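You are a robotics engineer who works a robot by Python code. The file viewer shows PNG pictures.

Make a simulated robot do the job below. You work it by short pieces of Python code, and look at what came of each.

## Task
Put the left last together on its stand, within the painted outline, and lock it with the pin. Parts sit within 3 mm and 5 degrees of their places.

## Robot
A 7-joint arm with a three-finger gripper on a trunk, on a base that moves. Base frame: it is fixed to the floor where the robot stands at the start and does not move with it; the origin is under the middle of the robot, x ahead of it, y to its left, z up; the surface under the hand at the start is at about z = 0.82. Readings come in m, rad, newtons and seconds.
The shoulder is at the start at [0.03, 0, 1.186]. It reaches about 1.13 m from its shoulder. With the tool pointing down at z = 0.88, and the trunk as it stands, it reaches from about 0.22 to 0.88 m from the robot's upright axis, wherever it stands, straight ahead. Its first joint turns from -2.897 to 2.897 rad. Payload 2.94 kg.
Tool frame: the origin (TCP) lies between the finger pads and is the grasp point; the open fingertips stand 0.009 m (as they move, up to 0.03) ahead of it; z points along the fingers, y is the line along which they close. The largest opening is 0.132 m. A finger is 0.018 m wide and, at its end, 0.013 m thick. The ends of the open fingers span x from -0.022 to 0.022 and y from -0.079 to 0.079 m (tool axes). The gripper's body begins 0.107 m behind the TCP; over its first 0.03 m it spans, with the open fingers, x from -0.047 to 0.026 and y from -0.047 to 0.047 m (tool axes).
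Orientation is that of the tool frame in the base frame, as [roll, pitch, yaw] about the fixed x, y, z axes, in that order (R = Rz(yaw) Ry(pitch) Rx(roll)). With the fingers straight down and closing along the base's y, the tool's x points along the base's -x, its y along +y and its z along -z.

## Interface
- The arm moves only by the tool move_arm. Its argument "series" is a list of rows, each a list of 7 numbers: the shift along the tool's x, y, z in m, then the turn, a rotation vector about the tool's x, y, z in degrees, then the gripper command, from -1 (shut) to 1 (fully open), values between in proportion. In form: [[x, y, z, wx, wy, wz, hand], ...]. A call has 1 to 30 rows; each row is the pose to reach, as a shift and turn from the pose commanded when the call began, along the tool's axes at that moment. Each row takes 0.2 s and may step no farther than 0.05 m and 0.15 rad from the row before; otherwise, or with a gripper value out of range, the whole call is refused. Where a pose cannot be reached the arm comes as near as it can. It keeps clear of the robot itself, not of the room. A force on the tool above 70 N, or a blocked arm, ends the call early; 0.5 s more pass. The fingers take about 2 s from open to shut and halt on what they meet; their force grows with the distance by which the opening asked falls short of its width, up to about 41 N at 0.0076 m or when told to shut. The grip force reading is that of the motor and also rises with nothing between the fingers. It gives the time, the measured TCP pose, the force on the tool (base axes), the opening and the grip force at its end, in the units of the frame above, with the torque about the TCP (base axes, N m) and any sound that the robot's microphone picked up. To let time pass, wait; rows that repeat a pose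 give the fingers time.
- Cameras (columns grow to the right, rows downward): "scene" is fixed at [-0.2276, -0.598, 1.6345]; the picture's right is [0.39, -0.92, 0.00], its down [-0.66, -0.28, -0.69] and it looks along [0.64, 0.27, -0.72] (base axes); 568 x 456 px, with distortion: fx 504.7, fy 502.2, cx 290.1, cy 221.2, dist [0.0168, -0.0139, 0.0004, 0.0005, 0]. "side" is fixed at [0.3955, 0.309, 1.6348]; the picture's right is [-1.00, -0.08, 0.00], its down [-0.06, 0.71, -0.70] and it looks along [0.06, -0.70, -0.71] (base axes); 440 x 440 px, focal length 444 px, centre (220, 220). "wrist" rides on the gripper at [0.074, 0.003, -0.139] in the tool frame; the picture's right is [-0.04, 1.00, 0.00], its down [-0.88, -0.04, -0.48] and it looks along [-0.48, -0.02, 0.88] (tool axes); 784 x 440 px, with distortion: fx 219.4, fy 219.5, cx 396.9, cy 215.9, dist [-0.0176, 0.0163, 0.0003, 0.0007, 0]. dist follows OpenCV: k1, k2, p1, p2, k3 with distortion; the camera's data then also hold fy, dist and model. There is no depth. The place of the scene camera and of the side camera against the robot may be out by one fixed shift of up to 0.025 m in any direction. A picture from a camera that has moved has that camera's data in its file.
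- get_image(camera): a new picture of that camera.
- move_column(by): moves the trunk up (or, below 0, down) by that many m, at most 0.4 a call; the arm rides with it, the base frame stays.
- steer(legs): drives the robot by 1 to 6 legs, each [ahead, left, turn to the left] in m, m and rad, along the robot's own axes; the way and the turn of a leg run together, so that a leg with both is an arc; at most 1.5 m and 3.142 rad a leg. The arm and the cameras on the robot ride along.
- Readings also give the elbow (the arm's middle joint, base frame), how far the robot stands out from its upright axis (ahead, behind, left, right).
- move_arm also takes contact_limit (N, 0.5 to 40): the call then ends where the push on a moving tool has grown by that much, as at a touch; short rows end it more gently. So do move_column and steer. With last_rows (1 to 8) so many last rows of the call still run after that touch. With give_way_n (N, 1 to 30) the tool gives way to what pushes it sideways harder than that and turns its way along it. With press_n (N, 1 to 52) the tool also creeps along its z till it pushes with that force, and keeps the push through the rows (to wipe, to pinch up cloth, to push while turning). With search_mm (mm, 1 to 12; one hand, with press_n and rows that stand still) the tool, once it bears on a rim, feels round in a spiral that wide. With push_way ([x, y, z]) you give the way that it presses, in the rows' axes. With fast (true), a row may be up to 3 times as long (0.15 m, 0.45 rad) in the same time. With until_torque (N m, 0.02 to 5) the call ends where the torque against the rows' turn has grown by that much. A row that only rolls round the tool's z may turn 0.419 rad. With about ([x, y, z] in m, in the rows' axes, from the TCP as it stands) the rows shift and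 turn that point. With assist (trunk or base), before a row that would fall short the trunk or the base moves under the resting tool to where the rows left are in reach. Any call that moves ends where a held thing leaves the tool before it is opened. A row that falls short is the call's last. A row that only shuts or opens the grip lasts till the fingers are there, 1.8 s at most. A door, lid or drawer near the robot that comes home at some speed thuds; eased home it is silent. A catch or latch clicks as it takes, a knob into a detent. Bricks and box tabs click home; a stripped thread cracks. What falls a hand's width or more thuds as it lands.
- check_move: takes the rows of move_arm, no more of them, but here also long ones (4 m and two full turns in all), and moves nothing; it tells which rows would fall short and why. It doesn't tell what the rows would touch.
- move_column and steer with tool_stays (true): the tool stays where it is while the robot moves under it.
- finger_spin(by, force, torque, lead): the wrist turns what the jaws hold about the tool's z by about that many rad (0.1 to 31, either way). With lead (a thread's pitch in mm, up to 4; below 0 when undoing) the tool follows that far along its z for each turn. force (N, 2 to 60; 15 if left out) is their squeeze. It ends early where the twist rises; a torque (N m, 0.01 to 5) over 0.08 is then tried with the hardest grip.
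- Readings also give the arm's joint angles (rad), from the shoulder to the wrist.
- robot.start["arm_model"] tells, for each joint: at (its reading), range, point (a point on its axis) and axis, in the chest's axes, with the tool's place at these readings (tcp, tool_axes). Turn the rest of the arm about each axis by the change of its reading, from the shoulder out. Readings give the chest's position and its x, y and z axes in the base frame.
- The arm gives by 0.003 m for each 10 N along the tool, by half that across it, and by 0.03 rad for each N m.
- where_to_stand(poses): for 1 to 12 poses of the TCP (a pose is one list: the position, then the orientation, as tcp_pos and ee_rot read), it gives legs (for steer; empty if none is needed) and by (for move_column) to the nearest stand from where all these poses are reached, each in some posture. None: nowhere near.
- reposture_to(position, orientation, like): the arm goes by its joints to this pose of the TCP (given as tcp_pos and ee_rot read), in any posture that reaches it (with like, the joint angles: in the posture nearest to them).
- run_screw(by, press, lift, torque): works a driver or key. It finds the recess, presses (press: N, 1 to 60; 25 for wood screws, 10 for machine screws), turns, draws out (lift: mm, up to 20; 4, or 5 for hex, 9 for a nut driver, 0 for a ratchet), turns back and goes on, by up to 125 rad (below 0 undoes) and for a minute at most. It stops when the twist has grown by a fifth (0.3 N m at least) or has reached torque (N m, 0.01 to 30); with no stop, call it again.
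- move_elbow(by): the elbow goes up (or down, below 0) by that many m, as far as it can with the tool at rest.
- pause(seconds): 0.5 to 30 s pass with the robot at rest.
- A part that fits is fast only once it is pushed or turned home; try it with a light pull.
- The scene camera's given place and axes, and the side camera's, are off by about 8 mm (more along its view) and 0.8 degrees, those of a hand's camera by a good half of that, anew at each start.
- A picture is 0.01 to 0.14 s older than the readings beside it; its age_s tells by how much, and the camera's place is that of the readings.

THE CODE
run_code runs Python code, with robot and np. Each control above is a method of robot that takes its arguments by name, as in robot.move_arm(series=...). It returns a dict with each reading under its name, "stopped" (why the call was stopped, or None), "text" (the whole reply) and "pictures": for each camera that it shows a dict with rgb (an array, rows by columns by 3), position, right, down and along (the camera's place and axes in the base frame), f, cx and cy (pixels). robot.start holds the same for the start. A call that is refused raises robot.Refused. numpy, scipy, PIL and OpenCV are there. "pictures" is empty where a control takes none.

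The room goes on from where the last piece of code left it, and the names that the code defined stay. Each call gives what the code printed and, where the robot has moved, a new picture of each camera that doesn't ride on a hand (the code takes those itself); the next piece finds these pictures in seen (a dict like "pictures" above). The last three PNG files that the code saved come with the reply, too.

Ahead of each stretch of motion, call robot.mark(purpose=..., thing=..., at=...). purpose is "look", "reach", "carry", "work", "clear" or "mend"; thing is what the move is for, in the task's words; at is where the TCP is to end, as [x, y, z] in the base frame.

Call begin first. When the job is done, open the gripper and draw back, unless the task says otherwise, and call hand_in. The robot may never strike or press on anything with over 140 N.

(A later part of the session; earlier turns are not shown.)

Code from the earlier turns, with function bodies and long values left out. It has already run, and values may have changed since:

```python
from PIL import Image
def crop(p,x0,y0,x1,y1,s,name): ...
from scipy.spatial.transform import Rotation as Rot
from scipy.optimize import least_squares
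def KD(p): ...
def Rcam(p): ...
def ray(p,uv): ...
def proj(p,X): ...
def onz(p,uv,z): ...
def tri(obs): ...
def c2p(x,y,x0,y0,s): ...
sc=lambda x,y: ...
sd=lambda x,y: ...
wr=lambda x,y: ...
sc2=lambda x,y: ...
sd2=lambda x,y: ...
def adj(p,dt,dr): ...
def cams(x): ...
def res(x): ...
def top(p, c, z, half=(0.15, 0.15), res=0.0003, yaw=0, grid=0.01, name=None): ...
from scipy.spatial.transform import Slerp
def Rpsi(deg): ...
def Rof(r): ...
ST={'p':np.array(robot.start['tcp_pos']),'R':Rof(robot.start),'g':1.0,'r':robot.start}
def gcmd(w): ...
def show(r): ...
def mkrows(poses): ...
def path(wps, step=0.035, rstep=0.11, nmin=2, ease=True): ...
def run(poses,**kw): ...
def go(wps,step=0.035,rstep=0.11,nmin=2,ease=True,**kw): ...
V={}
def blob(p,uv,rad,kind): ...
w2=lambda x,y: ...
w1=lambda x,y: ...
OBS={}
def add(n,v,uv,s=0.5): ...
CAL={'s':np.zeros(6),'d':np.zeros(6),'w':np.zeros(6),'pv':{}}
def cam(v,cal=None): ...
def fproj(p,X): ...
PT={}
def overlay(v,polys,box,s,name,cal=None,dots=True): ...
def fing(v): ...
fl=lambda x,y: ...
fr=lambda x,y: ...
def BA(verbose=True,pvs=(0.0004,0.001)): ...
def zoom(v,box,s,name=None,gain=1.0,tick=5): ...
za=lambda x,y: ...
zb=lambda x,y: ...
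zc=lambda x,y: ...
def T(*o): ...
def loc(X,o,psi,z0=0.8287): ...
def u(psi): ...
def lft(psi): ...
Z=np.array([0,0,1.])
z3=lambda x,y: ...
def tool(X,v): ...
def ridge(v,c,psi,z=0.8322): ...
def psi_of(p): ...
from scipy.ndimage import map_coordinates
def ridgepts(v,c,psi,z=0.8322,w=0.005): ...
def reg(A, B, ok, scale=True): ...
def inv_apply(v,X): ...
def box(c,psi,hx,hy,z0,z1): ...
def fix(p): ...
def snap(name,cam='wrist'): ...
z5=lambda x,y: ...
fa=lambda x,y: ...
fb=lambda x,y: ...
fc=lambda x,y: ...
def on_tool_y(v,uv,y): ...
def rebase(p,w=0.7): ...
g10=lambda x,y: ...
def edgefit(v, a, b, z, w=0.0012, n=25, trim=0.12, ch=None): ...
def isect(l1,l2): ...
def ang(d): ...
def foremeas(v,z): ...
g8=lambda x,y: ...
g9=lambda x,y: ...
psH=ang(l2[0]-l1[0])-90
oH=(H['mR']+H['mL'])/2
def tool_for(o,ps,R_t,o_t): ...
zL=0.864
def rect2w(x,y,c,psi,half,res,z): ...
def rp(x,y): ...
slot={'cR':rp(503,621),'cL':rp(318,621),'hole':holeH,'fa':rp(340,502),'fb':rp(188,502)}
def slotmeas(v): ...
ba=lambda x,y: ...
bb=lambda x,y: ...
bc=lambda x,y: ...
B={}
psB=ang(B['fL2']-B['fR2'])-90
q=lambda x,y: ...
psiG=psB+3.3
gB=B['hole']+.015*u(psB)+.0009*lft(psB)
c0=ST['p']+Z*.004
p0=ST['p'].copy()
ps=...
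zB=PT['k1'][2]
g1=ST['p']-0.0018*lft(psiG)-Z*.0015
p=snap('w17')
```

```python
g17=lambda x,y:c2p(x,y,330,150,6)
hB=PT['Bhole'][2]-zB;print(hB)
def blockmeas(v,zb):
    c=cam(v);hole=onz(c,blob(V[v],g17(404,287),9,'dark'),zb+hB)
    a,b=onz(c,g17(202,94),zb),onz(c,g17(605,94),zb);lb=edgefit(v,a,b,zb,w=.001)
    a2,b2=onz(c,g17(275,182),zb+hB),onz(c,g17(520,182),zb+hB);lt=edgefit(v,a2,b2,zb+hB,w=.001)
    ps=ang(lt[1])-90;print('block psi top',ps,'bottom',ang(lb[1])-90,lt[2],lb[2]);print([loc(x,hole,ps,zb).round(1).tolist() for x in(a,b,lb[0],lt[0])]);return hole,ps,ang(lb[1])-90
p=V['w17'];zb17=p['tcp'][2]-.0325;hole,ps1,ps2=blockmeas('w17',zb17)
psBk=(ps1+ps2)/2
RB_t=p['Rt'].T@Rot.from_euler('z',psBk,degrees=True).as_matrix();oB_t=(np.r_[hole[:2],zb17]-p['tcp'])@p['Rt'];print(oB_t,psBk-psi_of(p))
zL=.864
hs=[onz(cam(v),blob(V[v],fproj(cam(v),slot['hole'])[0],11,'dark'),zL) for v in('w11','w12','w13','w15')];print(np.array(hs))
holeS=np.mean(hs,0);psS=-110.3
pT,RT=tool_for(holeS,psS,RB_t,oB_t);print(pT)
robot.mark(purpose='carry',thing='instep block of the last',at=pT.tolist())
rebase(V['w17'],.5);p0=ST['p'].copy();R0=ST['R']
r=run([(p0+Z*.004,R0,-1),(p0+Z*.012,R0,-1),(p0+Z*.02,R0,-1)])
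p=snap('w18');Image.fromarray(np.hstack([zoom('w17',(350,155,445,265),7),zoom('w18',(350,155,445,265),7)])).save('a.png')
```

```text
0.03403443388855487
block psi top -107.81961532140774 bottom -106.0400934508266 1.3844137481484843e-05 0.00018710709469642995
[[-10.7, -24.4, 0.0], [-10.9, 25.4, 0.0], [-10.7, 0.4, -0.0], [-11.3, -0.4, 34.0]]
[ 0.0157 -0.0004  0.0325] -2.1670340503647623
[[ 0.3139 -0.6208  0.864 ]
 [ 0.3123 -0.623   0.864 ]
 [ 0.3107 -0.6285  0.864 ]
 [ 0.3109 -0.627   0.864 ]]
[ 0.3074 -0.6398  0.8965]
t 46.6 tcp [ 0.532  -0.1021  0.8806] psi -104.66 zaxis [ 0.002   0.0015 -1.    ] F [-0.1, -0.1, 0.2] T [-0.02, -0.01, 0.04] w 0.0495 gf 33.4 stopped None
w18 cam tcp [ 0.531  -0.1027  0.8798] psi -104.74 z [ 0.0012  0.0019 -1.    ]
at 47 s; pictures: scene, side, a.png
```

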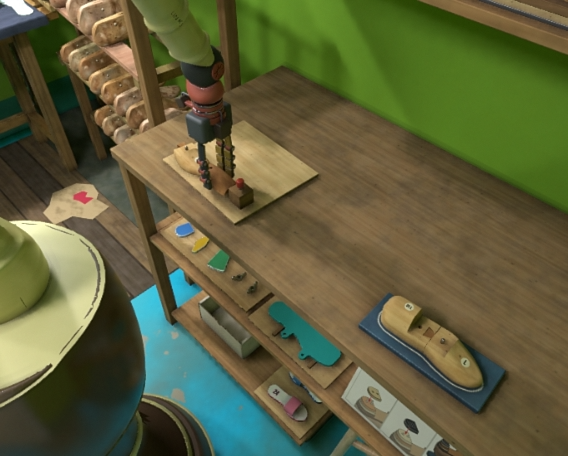

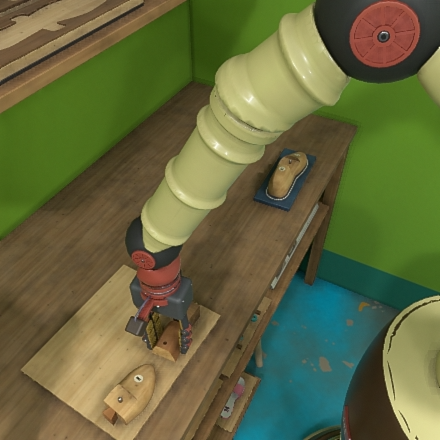

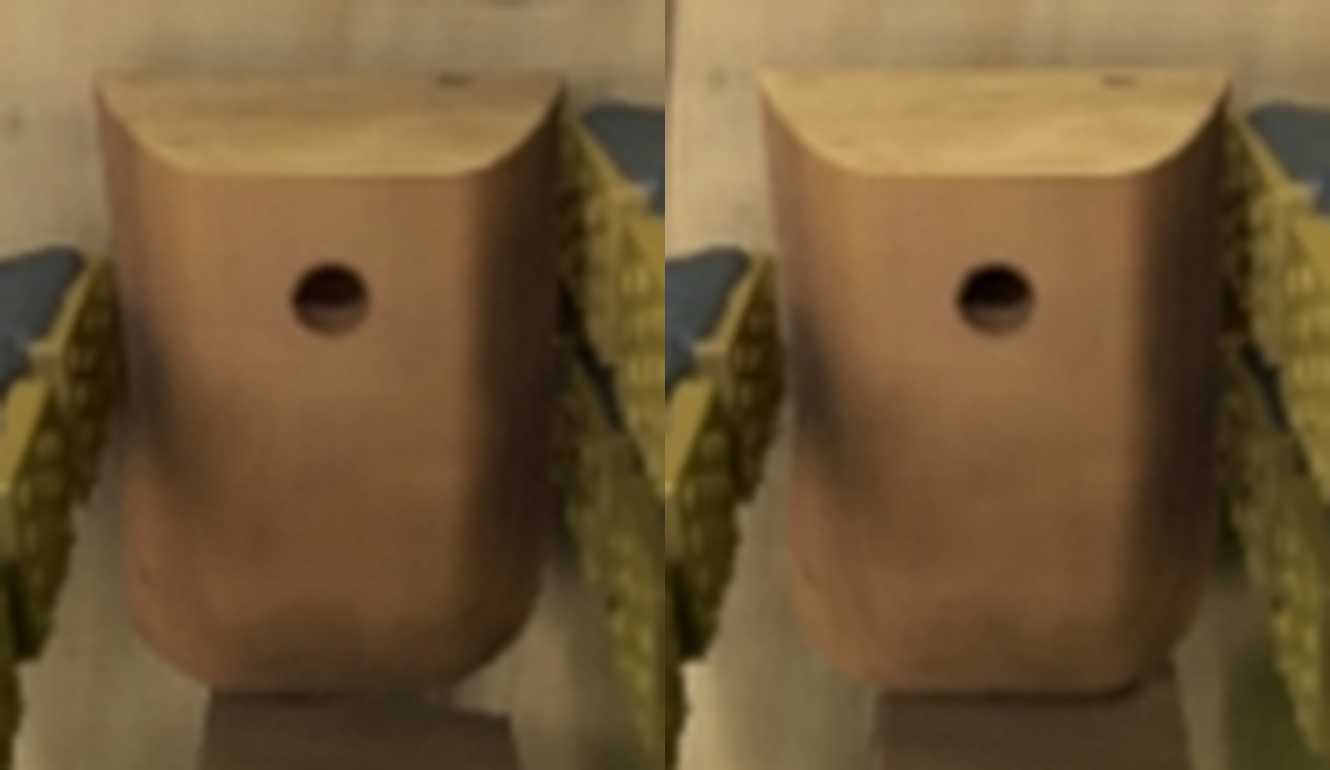

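```python
def circfit(v,c,z,r0,w=0.0012,sign=1):
    p=cam(v);g=p['rgb'].astype(float).sum(2);c=np.r_[c[:2],z]
    for it in range(3):
        Q=[];tt=np.linspace(r0-w,r0+w,41)
        for a in range(0,360,10):
            uv=fproj(p,c+tt[:,None]*u(a));f=map_coordinates(g,[uv[:,1],uv[:,0]],order=3);gr=np.clip(sign*np.gradient(f),0,None);wv=np.clip(gr-.5*gr.max(),0,None)
            if wv.sum()>0: Q.append(c+u(a)*(wv*tt).sum()/wv.sum())
        Q=np.array(Q);o=least_squares(lambda x:(np.linalg.norm(Q[:,:2]-x[:2],axis=1)-x[2])*1000,np.r_[c[:2],r0],loss='soft_l1',f_scale=.1)
        c=np.r_[o.x[:2],z];r0=o.x[2]
    return c,r0
def blockmeas(v,zb):
    c=cam(v);hole,rr=circfit(v,onz(c,(396.9,197.3),zb+hB),zb+hB,.0034)
    a,b=onz(c,g17(202,94),zb),onz(c,g17(605,94),zb);lb=edgefit(v,a,b,zb,w=.001)
    a2,b2=onz(c,g17(275,182),zb+hB),onz(c,g17(520,182),zb+hB);lt=edgefit(v,a2,b2,zb+hB,w=.001)
    ps=ang(lt[1])-90;print('r',rr,'block psi top',ps,'bottom',ang(lb[1])-90,lt[2],lb[2]);print([loc(x,hole,ps,zb).round(1).tolist() for x in(a,b,lb[0],lt[0])]);return hole,ps,ang(lb[1])-90
p=V['w18'];zb=p['tcp'][2]-.0325;hole,ps1,ps2=blockmeas('w18',zb);dps=ps1-psi_of(p);print(dps)
p=V['w17'];hole,ps1,_=blockmeas('w17',zb17);psBk=(ps1+psi_of(p)+dps)/2
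RB_t=p['Rt'].T@Rot.from_euler('z',psBk,degrees=True).as_matrix();oB_t=(np.r_[hole[:2],zb17]-p['tcp'])@p['Rt'];print(oB_t,psBk-psi_of(p))
holeS=np.r_[oH[:2],zL]-.0259*u(psH)+.0014*lft(psH)
pT,RT=tool_for(holeS,psS,RB_t,oB_t);print(pT)
robot.mark(purpose='carry',thing='instep block of the last',at=pT.tolist())
p0=ST['p'].copy();R0=ST['R'];ph=pT+.0045*u(psS)
ps=path([(p0+Z*.05,R0,-1),(p0+Z*.09+[-.012,-.03,0],Rpsi(-105),-1),(ph+Z*.078+[.013,.03,0],RT,-1),(ph+Z*.045,RT,-1),(ph+Z*.017,RT,-1)],step=.03,rstep=.12)
print(len(ps));r=run(ps)
p=snap('w19');zoom('w19',(320,60,480,300),5,'b.png');top(cam('w19'),holeS,zL+hB,half=(.06,.05),res=.00012,yaw=np.radians(psS),name='a.png');
V['s19']=robot.get_image(camera='scene')['pictures']['scene'];zoom('s19',(375,280,490,390),9,'c.png');
```

```text
r 0.0034217669939693727 block psi top -107.71343604878477 bottom -106.87882226516199 9.691470134303711e-06 0.0001233245474566064
[[-11.2, -24.6, 0.0], [-11.4, 25.2, 0.0], [-11.7, -0.9, 0.0], [-11.8, -0.6, 34.0]]
-2.9739113920783495
r 0.0034478021012083193 block psi top -107.81961532140774 bottom -106.0400934508266 1.3844137481484843e-05 0.00018710709469642995
[[-11.1, -24.6, 0.0], [-11.3, 25.1, 0.0], [-11.2, 0.1, -0.0], [-11.8, -0.7, 34.0]]
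[ 0.0152 -0.0002  0.0325] -3.0153531888668397
[ 0.306  -0.6415  0.8965]
27
t 53.2 tcp [ 0.304  -0.6437  0.9143] psi -107.29 zaxis [-0.0025  0.0039 -1.    ] F [1.1, -0.3, -1.2] T [0.03, -0.01, -0.02] w 0.0495 gf 33.2 stopped None
w19 cam tcp [ 0.3036 -0.645   0.9136] psi -107.25 z [-0.0015  0.0026 -1.    ]
at 53 s; pictures: scene, side, b.png, a.png, c.png
```

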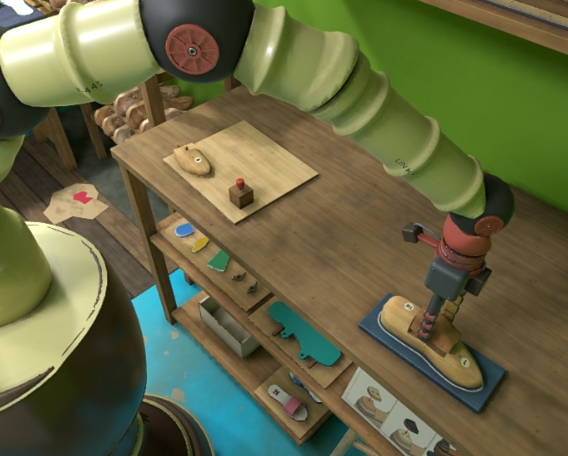

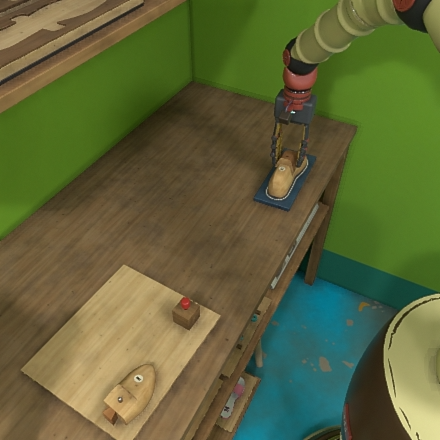

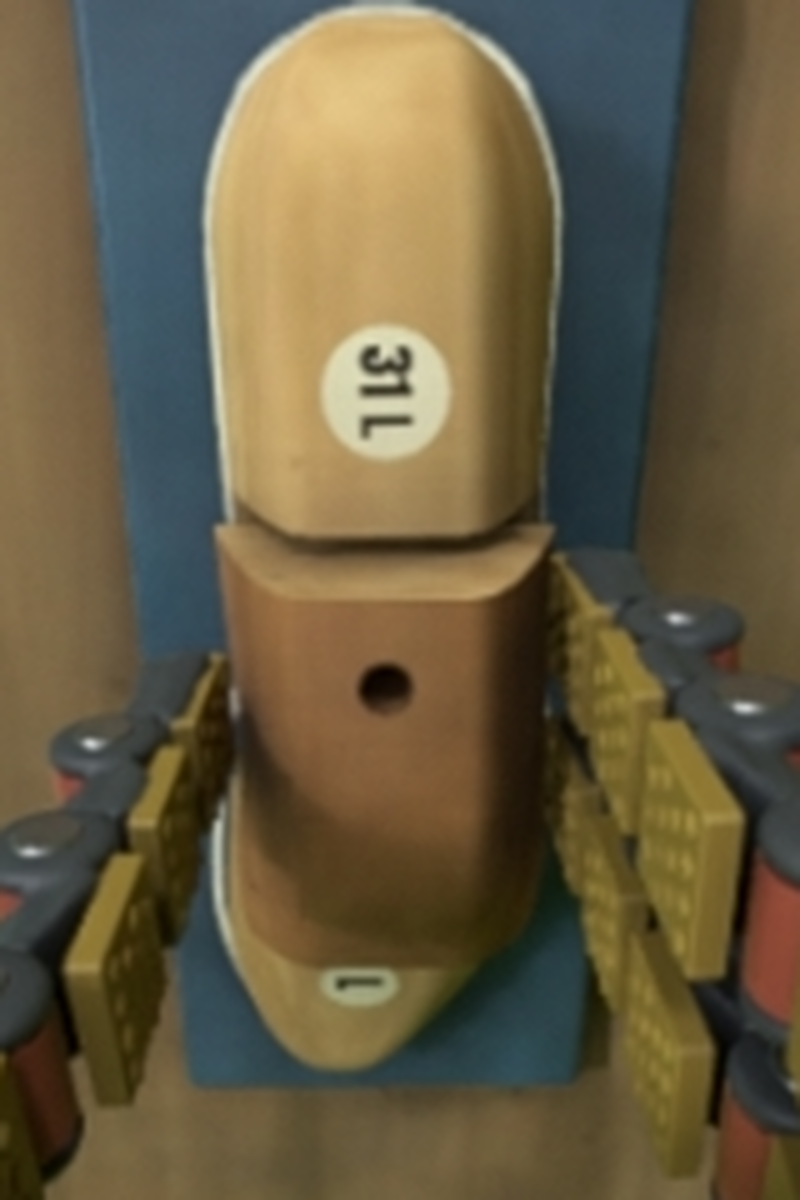

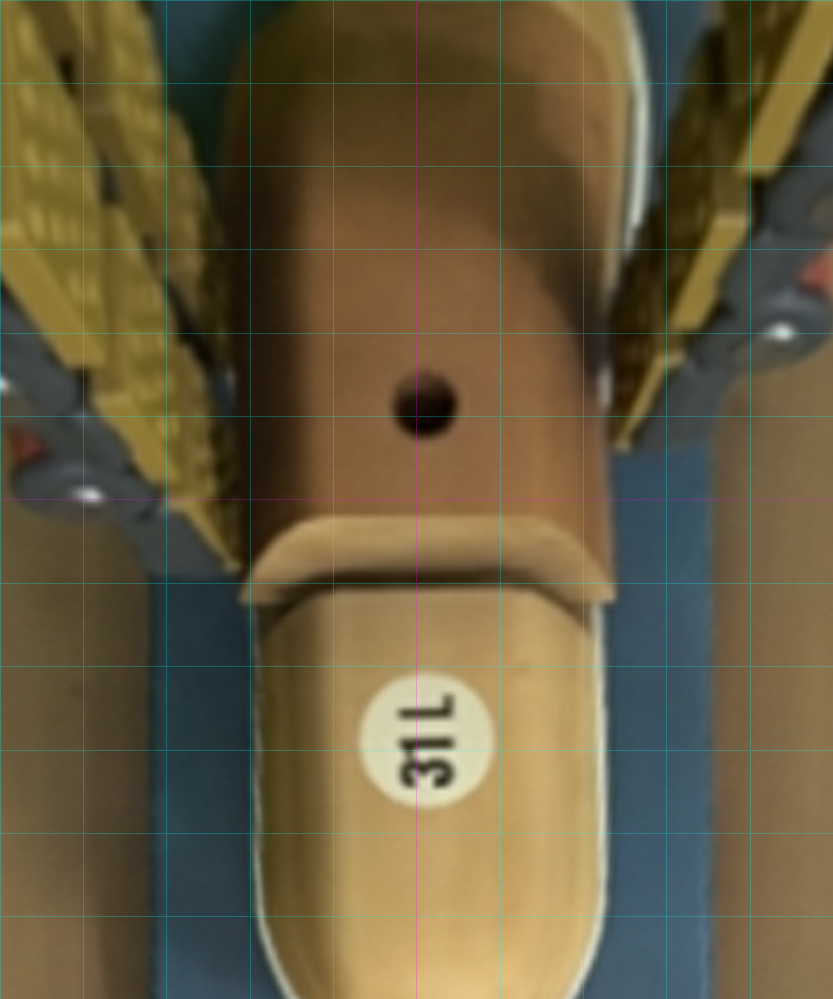

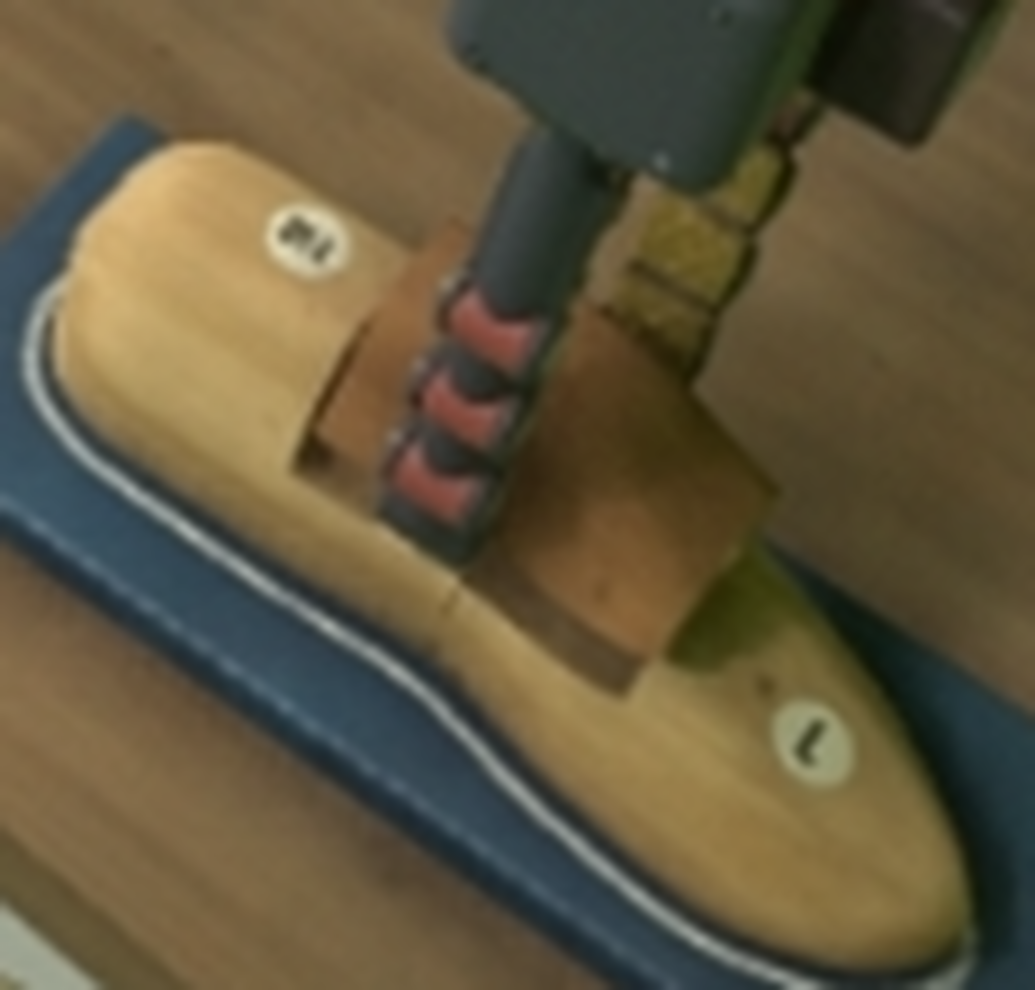

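```python
hT=PT['Hlabel'][2]-PT['hR'][2];print('label over ledge',hT)
def heelref(v,guess):
    lab,rr=circfit(v,guess,zL+hT,.008,w=.002,sign=-1);lab,rr=circfit(v,lab,zL+hT,rr,w=.001,sign=-1)
    e=edgefit(v,lab+.0185*u(psS)-.009*lft(psS),lab+.0185*u(psS)+.009*lft(psS),zL+hB,w=.0012)
    return lab,rr,e
for v in('w11','w12','w13','w15'):
    h,rh=circfit(v,holeS,zL,.0034,w=.0022);h,rh=circfit(v,h,zL,rh)
    lab,rr,e=heelref(v,h-.030*u(psS));pe=ang(e[1])-90
    s='%s r %.2f %.2f psi %.2f hole %s edge %s'%(v,rh*1e3,rr*1e3,pe,loc(h,lab,pe,zL),loc(e[0],lab,pe,zL))
    if v=='w15':
        dw=onz(cam(v),fproj(cam(v),rect2w(398,340,oH,psH,(.06,.05),.00012,zL))[0],zL);s+=' dowel %s'%loc(dw,lab,pe,zL)
    print(s)
def blockoff(v):
    p=V[v];zb=(p['tcp']+p['Rt']@oB_t)[2];hole,ps1,ps2=blockmeas(v,zb)
    lab,rr,e=heelref(v,holeS-.029*u(psS));pe=ang(e[1])-90
    print(v,'height',zb-zL,'r',rr,'heel psi',pe,'block hole',loc(hole,lab,pe,zL),'edge',loc(e[0],lab,pe,zL),'up',(p['Rt']@RB_t)[:,2],'in tool',tool(np.r_[hole[:2],zb],v))
blockoff('w19')
```

```text
label over ledge 0.0344621009122561
w11 r 3.37 8.06 psi -109.95 hole [30.1521 -0.3513  0.    ] edge [18.2422 -0.0637 34.0344]
w12 r 3.39 8.04 psi -110.00 hole [30.072  -0.2749  0.    ] edge [18.1812 -0.072  34.0344]
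w13 r 3.43 8.01 psi -109.43 hole [30.0589 -0.0399  0.    ] edge [18.1084 -0.2049 34.0344]
w15 r 3.48 8.07 psi -109.08 hole [30.2028 -0.1055  0.    ] edge [18.2507 -0.3901 34.0344] dowel [75.0855 -1.0089  0.    ]
r 0.0034005342799466186 block psi top -110.10264798625545 bottom -109.7759820479689 6.617322874439476e-06 0.00039586998263684556
[[-11.2, -24.6, 0.0], [-11.3, 25.2, 0.0], [-10.6, 0.3, 0.0], [-11.7, -0.5, 34.0]]
w19 height 0.017083377504223396 r 0.008016836125435078 heel psi -109.35818158181061 block hole [32.9324 -0.4281 51.1178] edge [18.2512 -0.3    34.0344] up [ 0.002  -0.0024  1.    ] in tool [15.1757 -0.1472 32.5054]
at 53 s; pictures: none, as the robot has not moved
```

```python
c0=ST['p']-0.0025*u(psS)+0.00035*lft(psS);R0=ST['R']
r=run([(c0-Z*d,R0,-1) for d in (0.001,0.003,0.006,0.009,0.012,0.015,0.018,0.020)],contact_limit=8)
p=snap('w20');top(cam('w20'),holeS,zL+hB,half=(.06,.05),res=.00012,yaw=np.radians(psS),name='a.png');blockoff('w20')
V['s20']=robot.get_image(camera='scene')['pictures']['scene'];zoom('s20',(375,280,490,390),9,'c.png');
```

```text
time_s: 55.2
tcp_pos: [0.3068, -0.6433, 0.9033]
ee_rot: [-3.137, 0.007, 1.269]
contact_force: [-0.1, -2.3, 1.6]
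ft_torque: [-0.06, 0.0, 0.01]
width: 0.0492
grip_force: 39.9
joint angles: [1.164, 0.675, 0.436, 1.192, -0.009, 0.827, 0.716]
elbow: [0.1716, -0.3306, 1.4223]
joints allow a turn about the tool's z of: [2.269, -3.665]
trunk travel left (down, up): [-0.25, 0.29]
robot x, y, heading: [-0.0028, -0.0007, 0.004]
stands out: [0.366, 0.27, 0.27, 0.705]
chest position: [0.0034, -0.006, 1.1858]
chest axes: [[1.0, 0.0, -0.0027], [0.0, 1.0, 0.0046], [0.0027, -0.0046, 1.0]]
stopped in row 8: the force on the tool changed by as much as was asked; the commanded pose now lies on the row's line, as far along as the tool got
t 55.2 tcp [ 0.3068 -0.6433  0.9033] psi -107.29 zaxis [-0.0065 -0.0053 -1.    ] F [-0.1, -2.3, 1.6] T [-0.06, 0.0, 0.01] w 0.0492 gf 39.9 stopped stopped in row 8: the force on the tool changed by as much as was asked; the commanded pose now lies on the row's line, as far along as the tool got
w20 cam tcp [ 0.3053 -0.6433  0.9045] psi -107.24 z [-0.0059 -0.0056 -1.    ]
r 0.0035456465957861244 block psi top -111.63105527642425 bottom -109.43521136807591 0.000232147043271874 0.000533698930848515
[[-8.6, -24.3, 0.0], [-10.0, 25.5, 0.0], [-9.1, 0.6, -0.0], [-9.7, -0.4, 34.0]]
w20 height 0.007932358354645563 r 0.008104972170968845 heel psi -110.04303926217484 block hole [30.7709  0.3687 41.9668] edge [18.1979 -0.0816 34.0344] up [0.0064 0.0058 1.    ] in tool [17.2242 -0.6182 32.4928]
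at 55 s; pictures: scene, side, a.png, c.png
```

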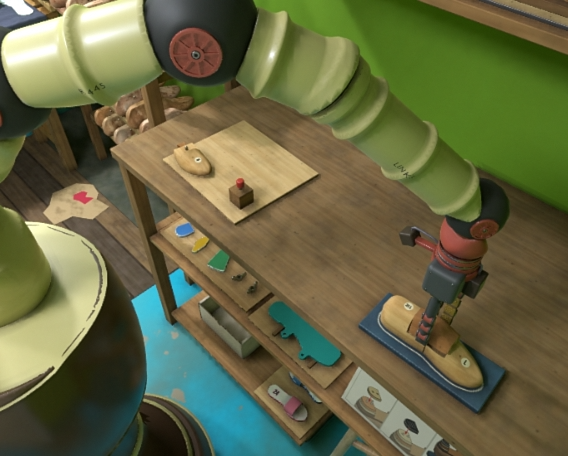

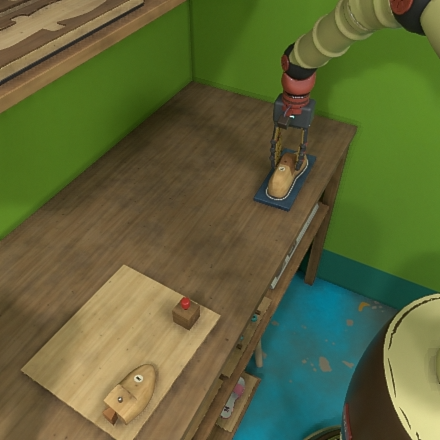

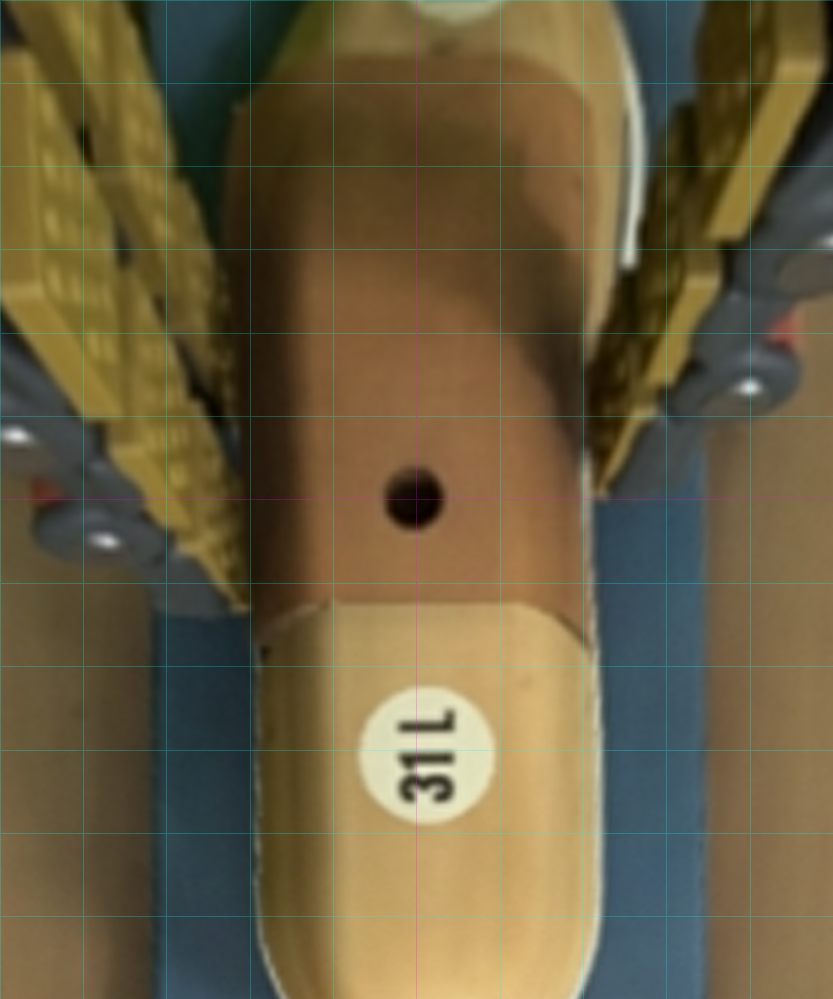

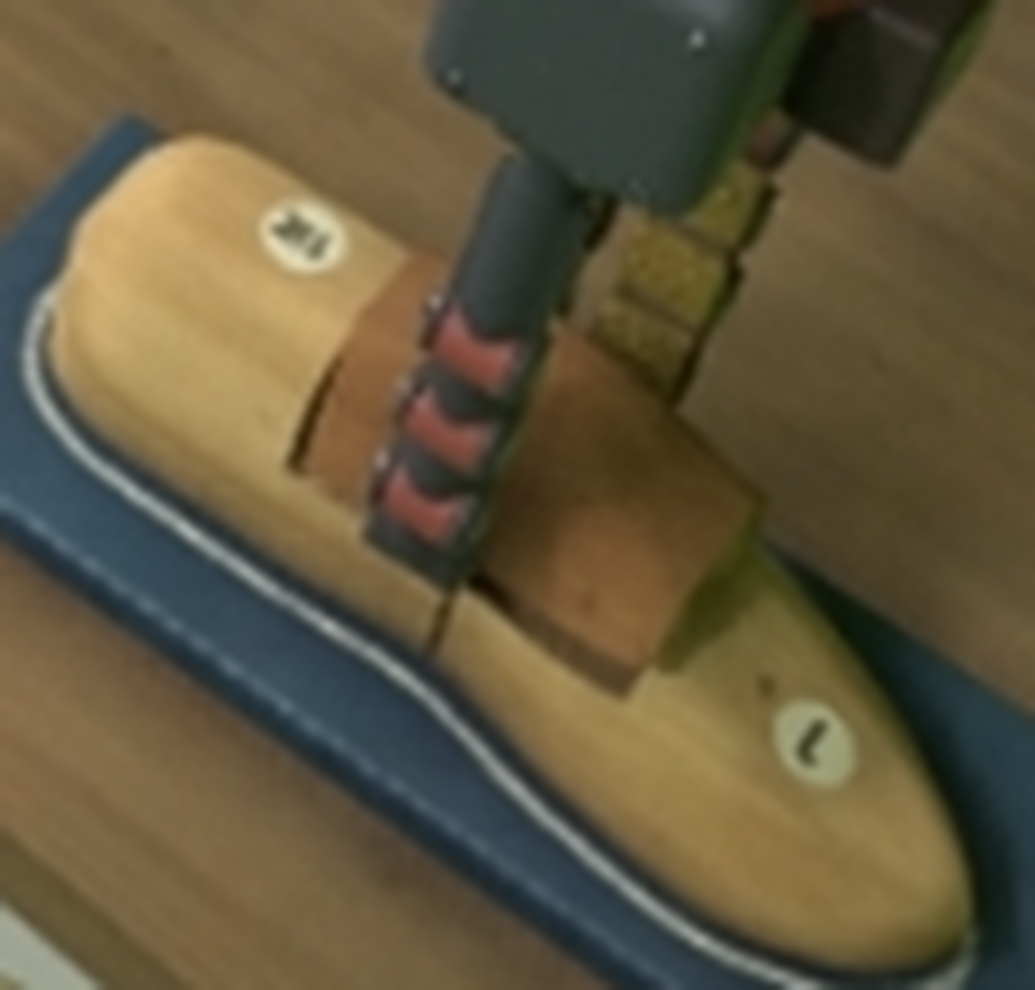

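```python
Image.fromarray(np.hstack([zoom('w19',(345,120,450,285),6,gain=1.3),zoom('w20',(345,120,450,285),6,gain=1.3)])).save('a.png')
Image.fromarray(np.hstack([zoom('s19',(402,300,466,366),11,gain=1.3),zoom('s20',(402,300,466,366),11,gain=1.3)])).save('b.png')
Image.fromarray(np.hstack([zoom('w9',(380,175,410,205),16),zoom('w3',(560,125,596,155),16),zoom('w15',(378,175,408,205),16)])).save('c.png')
```

```text
at 55 s; pictures: a.png, b.png, c.png
```

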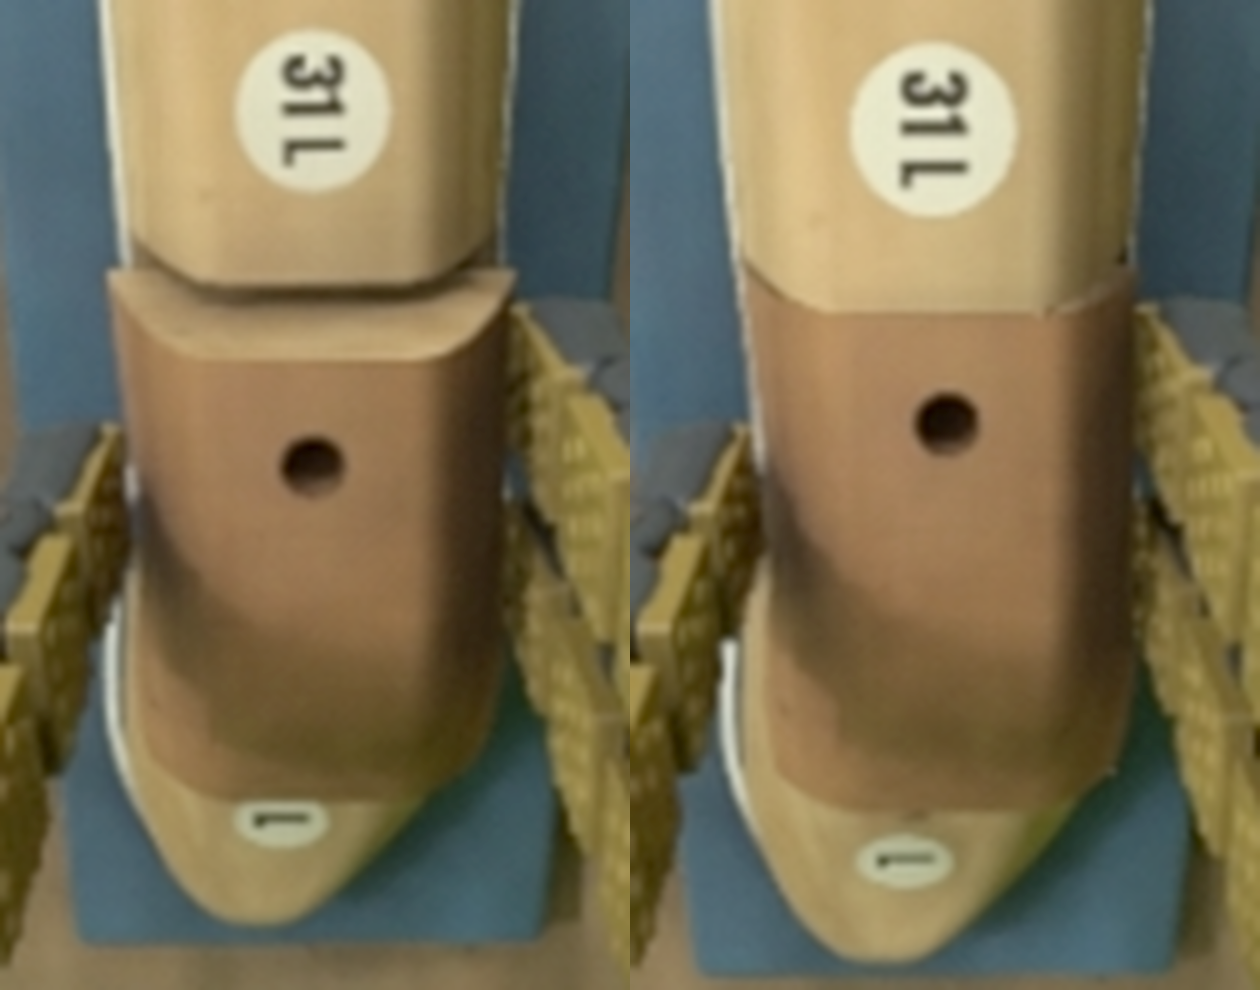

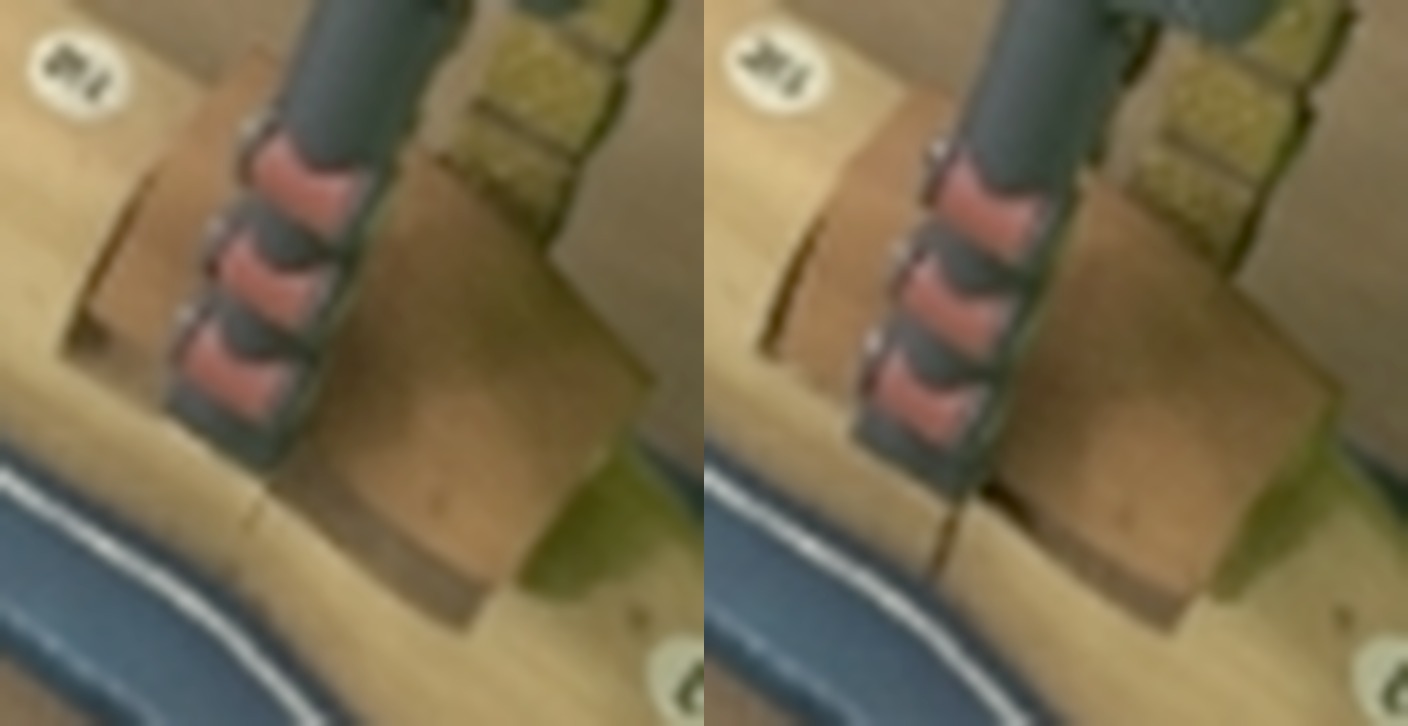

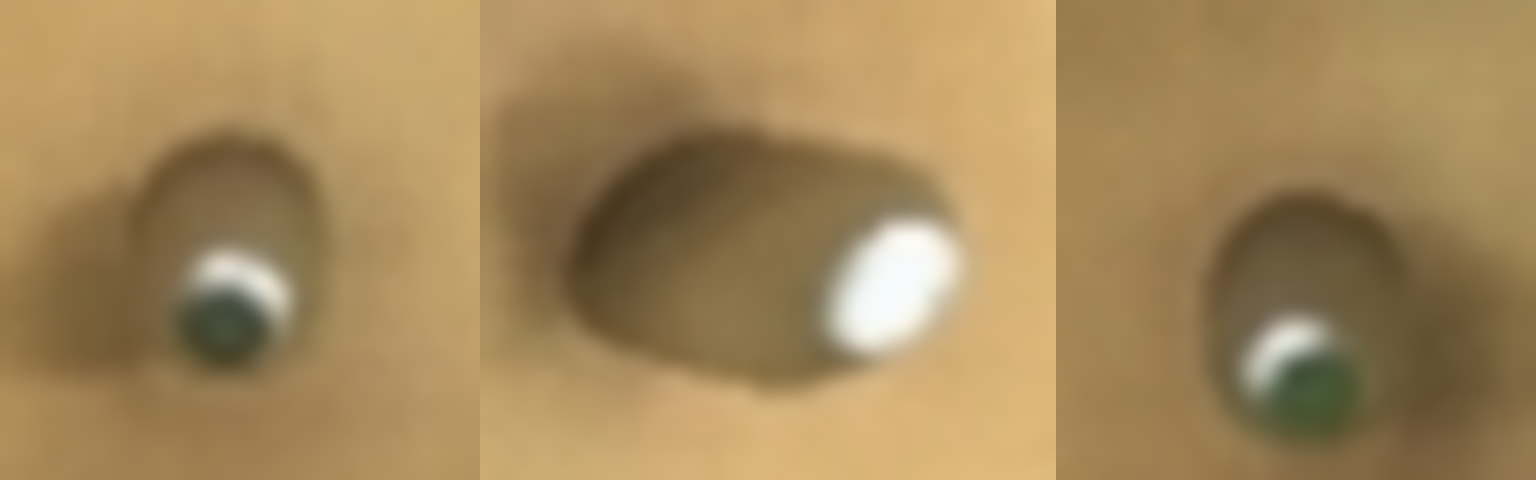

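```python
ka=lambda x,y:c2p(x,y,345,120,6);kb=lambda x,y:c2p(x-630,y,345,120,6)
sa=lambda x,y:c2p(x,y,402,300,11);sb=lambda x,y:c2p(x-704,y,402,300,11)
kn=T(('w19',ka(163,708)),('s19',sa(436,502)))
p=V['w19'];kn_b=RB_t.T@((kn-p['tcp'])@p['Rt']-oB_t);print('knot',kn_b*1000)
kn2=T(('w20',kb(783,703)),('s20',sb(1127,515)))
def bpose(v,th,dx=0,dz=0,piv=np.array([0,0,.030])):
    # block turned nose-up by th (deg) about the fingertip line
    p=V[v];Ry=Rot.from_rotvec([0,np.radians(th),0]).as_matrix()
    Rt=Ry@RB_t;ot=piv+Ry@(oB_t-piv)+[dx,0,dz]
    return p['Rt']@Rt,p['tcp']+p['Rt']@ot,Rt,ot
def bwire(R,o):
    q=[[(-11.3,-24.6,0),(-11.3,25.2,0),(26,27,0),(42,28,0),(61.85,24.45,0),(61.85,-23.8,0),(45,-25,0),(26,-22.9,0),(-11.3,-24.6,0)],[(-11.7,-12,34),(-11.7,12,34)],[(3.4*np.cos(a),3.4*np.sin(a),34) for a in np.linspace(0,6.3,20)],[kn_b*1000],[(61.85,-10,10),(61.85,10,10)]]
    return [o+np.array(k)/1000@R.T for k in q]
hp=fproj(cam('w20'),circfit('w20',onz(cam('w20'),kb(947,424),.902),.902,.0034)[0])[0]
def f(x):
    R,o,_,_=bpose('w20',*x);c=cam('w20')
    return np.r_[(fproj(c,o+R@[0,0,hB])[0]-hp)/.2,(fproj(c,o+R@kn_b)[0]-kb(783,703))/.4,x[1]/.001,x[2]/.001]
o_=least_squares(f,[0,0,0],x_scale=[1,.001,.001]);print(o_.x,o_.fun);xb=o_.x
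R,o,_,_=bpose('w20',*xb);print('axes',R[:,0],R[:,2],'rear h',(o+R@[-.0113,0,0])[2]-zL,'dowel h',(o+R@[.045,0,0])[2]-zL,'front h',(o+R@[.06185,0,0])[2]-zL)
R1,o1,_,_=bpose('w19',0)
Image.fromarray(np.hstack([overlay('w19',bwire(R1,o1),(345,120,450,285),6,None),overlay('w20',bwire(R,o),(345,120,450,285),6,None)])).save('a.png')
Image.fromarray(np.hstack([overlay('s19',bwire(R1,o1),(402,300,466,366),11,None),overlay('s20',bwire(R,o),(402,300,466,366),11,None)])).save('b.png')
ims=[top(cam(v),holeS+.04*u(psS),zL,half=(.04,.035),res=.0001,yaw=np.radians(psS),grid=.005) for v in('w13','w15')]
Image.fromarray(np.hstack(ims)).save('c.png')
```

```text
[ 0.2722 -0.6669  0.8894] [[-0.7, -0.7], [0.5, -0.1]]
knot [ 46.5932 -20.8656   8.3661]
[ 0.2735 -0.665   0.8816] [[0.5, 0.5], [-0.3, 0.1]]
[-5.7721  0.0009  0.0005] [-4.1666  0.1653  1.2652  0.3387  0.925   0.4691]
axes [-0.3442 -0.9327  0.1081] [0.0362 0.1018 0.9941] rear h 0.004722760398108705 dowel h 0.010807490155348654 front h 0.012628586006316556
at 55 s; pictures: a.png, b.png, c.png
```

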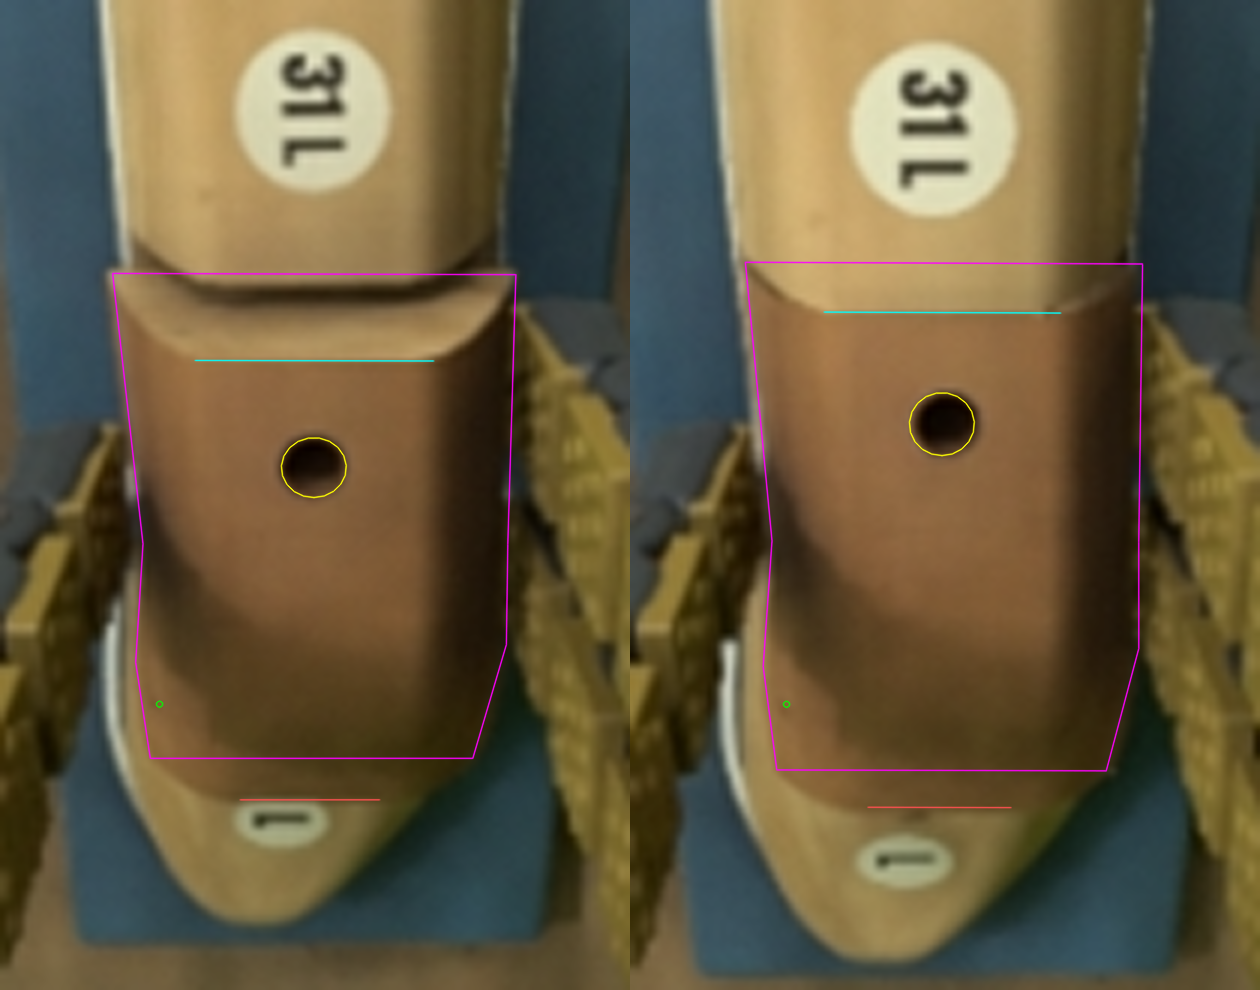

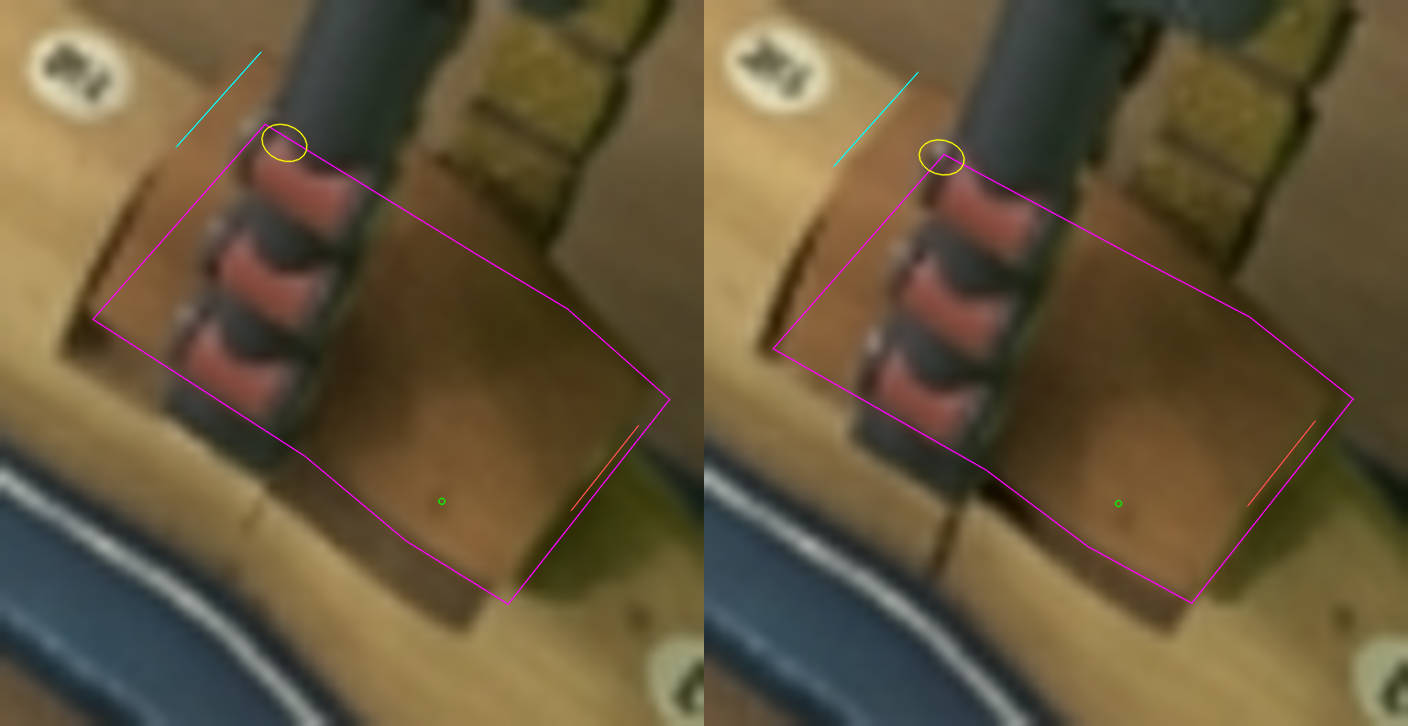

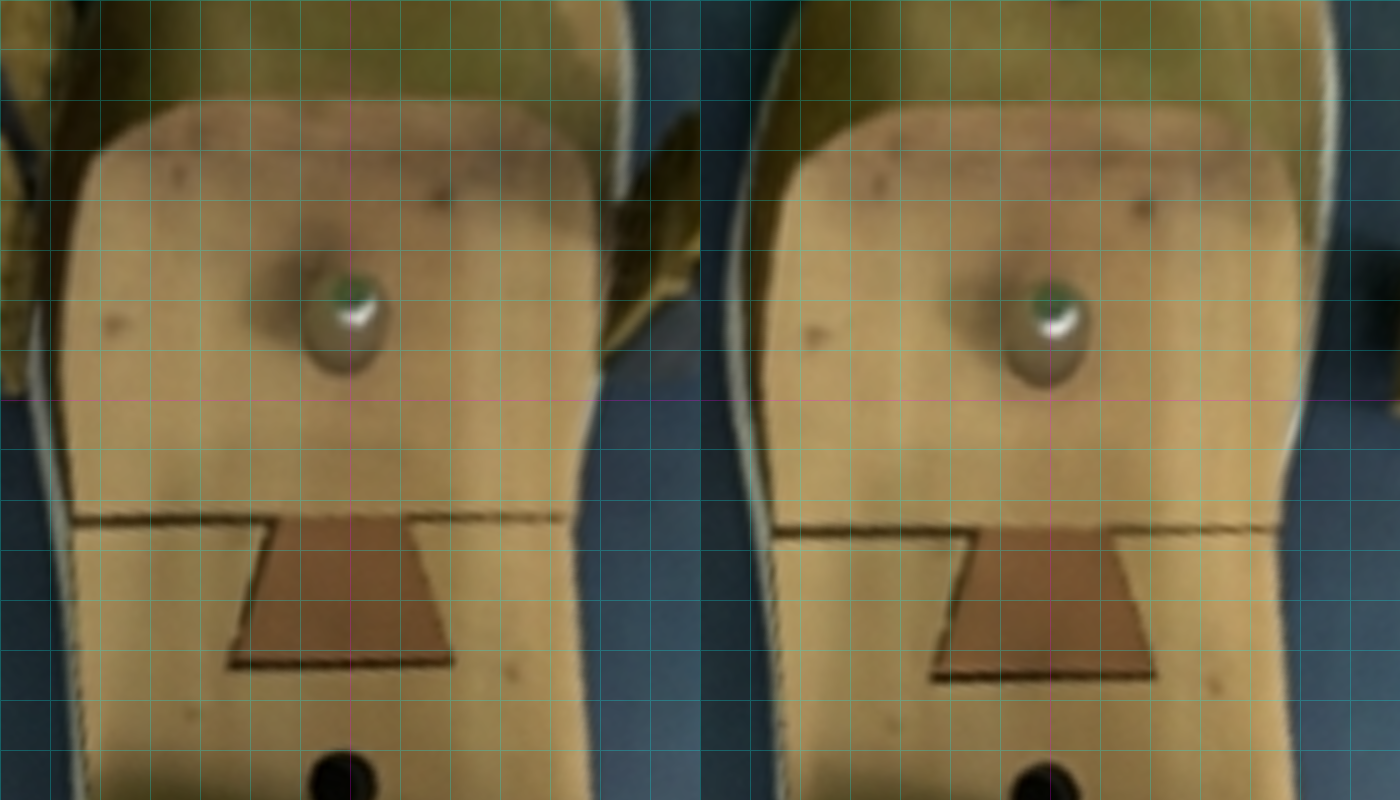

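```python
robot.mark(purpose='mend',thing='instep block of the last',at=(ST['p']+Z*.009).tolist())
R,o,RB2,oB2=bpose('w20',*xb)
rebase(V['w20'],.5);p0=ST['p'].copy();R0=ST['R'].copy();piv=np.array([0,0,.030])
def Rblock(ps,nd): return Rot.from_euler('z',ps,degrees=True).as_matrix()@Rot.from_euler('y',nd,degrees=True).as_matrix()
R1=Rblock(-110.1,1.2)@RB2.T;print(np.degrees(Rot.from_matrix(R0.T@R1).as_rotvec()))
sl=Slerp([0,1],Rot.from_matrix([R0,R1]));pv0=p0+R0@piv
ps=[]
for s,h in[(0,.003),(.3,.006),(.7,.008),(1,.009)]:
    Rk=sl(s).as_matrix();ps.append((pv0+Z*h-Rk@piv,Rk,-1))
r=run(ps)
p=snap('w21');zoom('w21',(345,90,450,285),6,'a.png',gain=1.3)
V['s21']=robot.get_image(camera='scene')['pictures']['scene'];zoom('s21',(392,290,476,376),11,'b.png',gain=1.3);
```

```text
[-0.33    7.3939 -0.2113]
t 56.3 tcp [ 0.3053 -0.6457  0.9124] psi -107.23 zaxis [ 0.0443  0.124  -0.9913] F [1.0, -0.1, 0.0] T [0.04, 0.01, -0.02] w 0.0492 gf 39.8 stopped None
w21 cam tcp [ 0.3046 -0.6471  0.9126] psi -107.19 z [ 0.0432  0.1207 -0.9917]
at 56 s; pictures: scene, side, a.png, b.png
```

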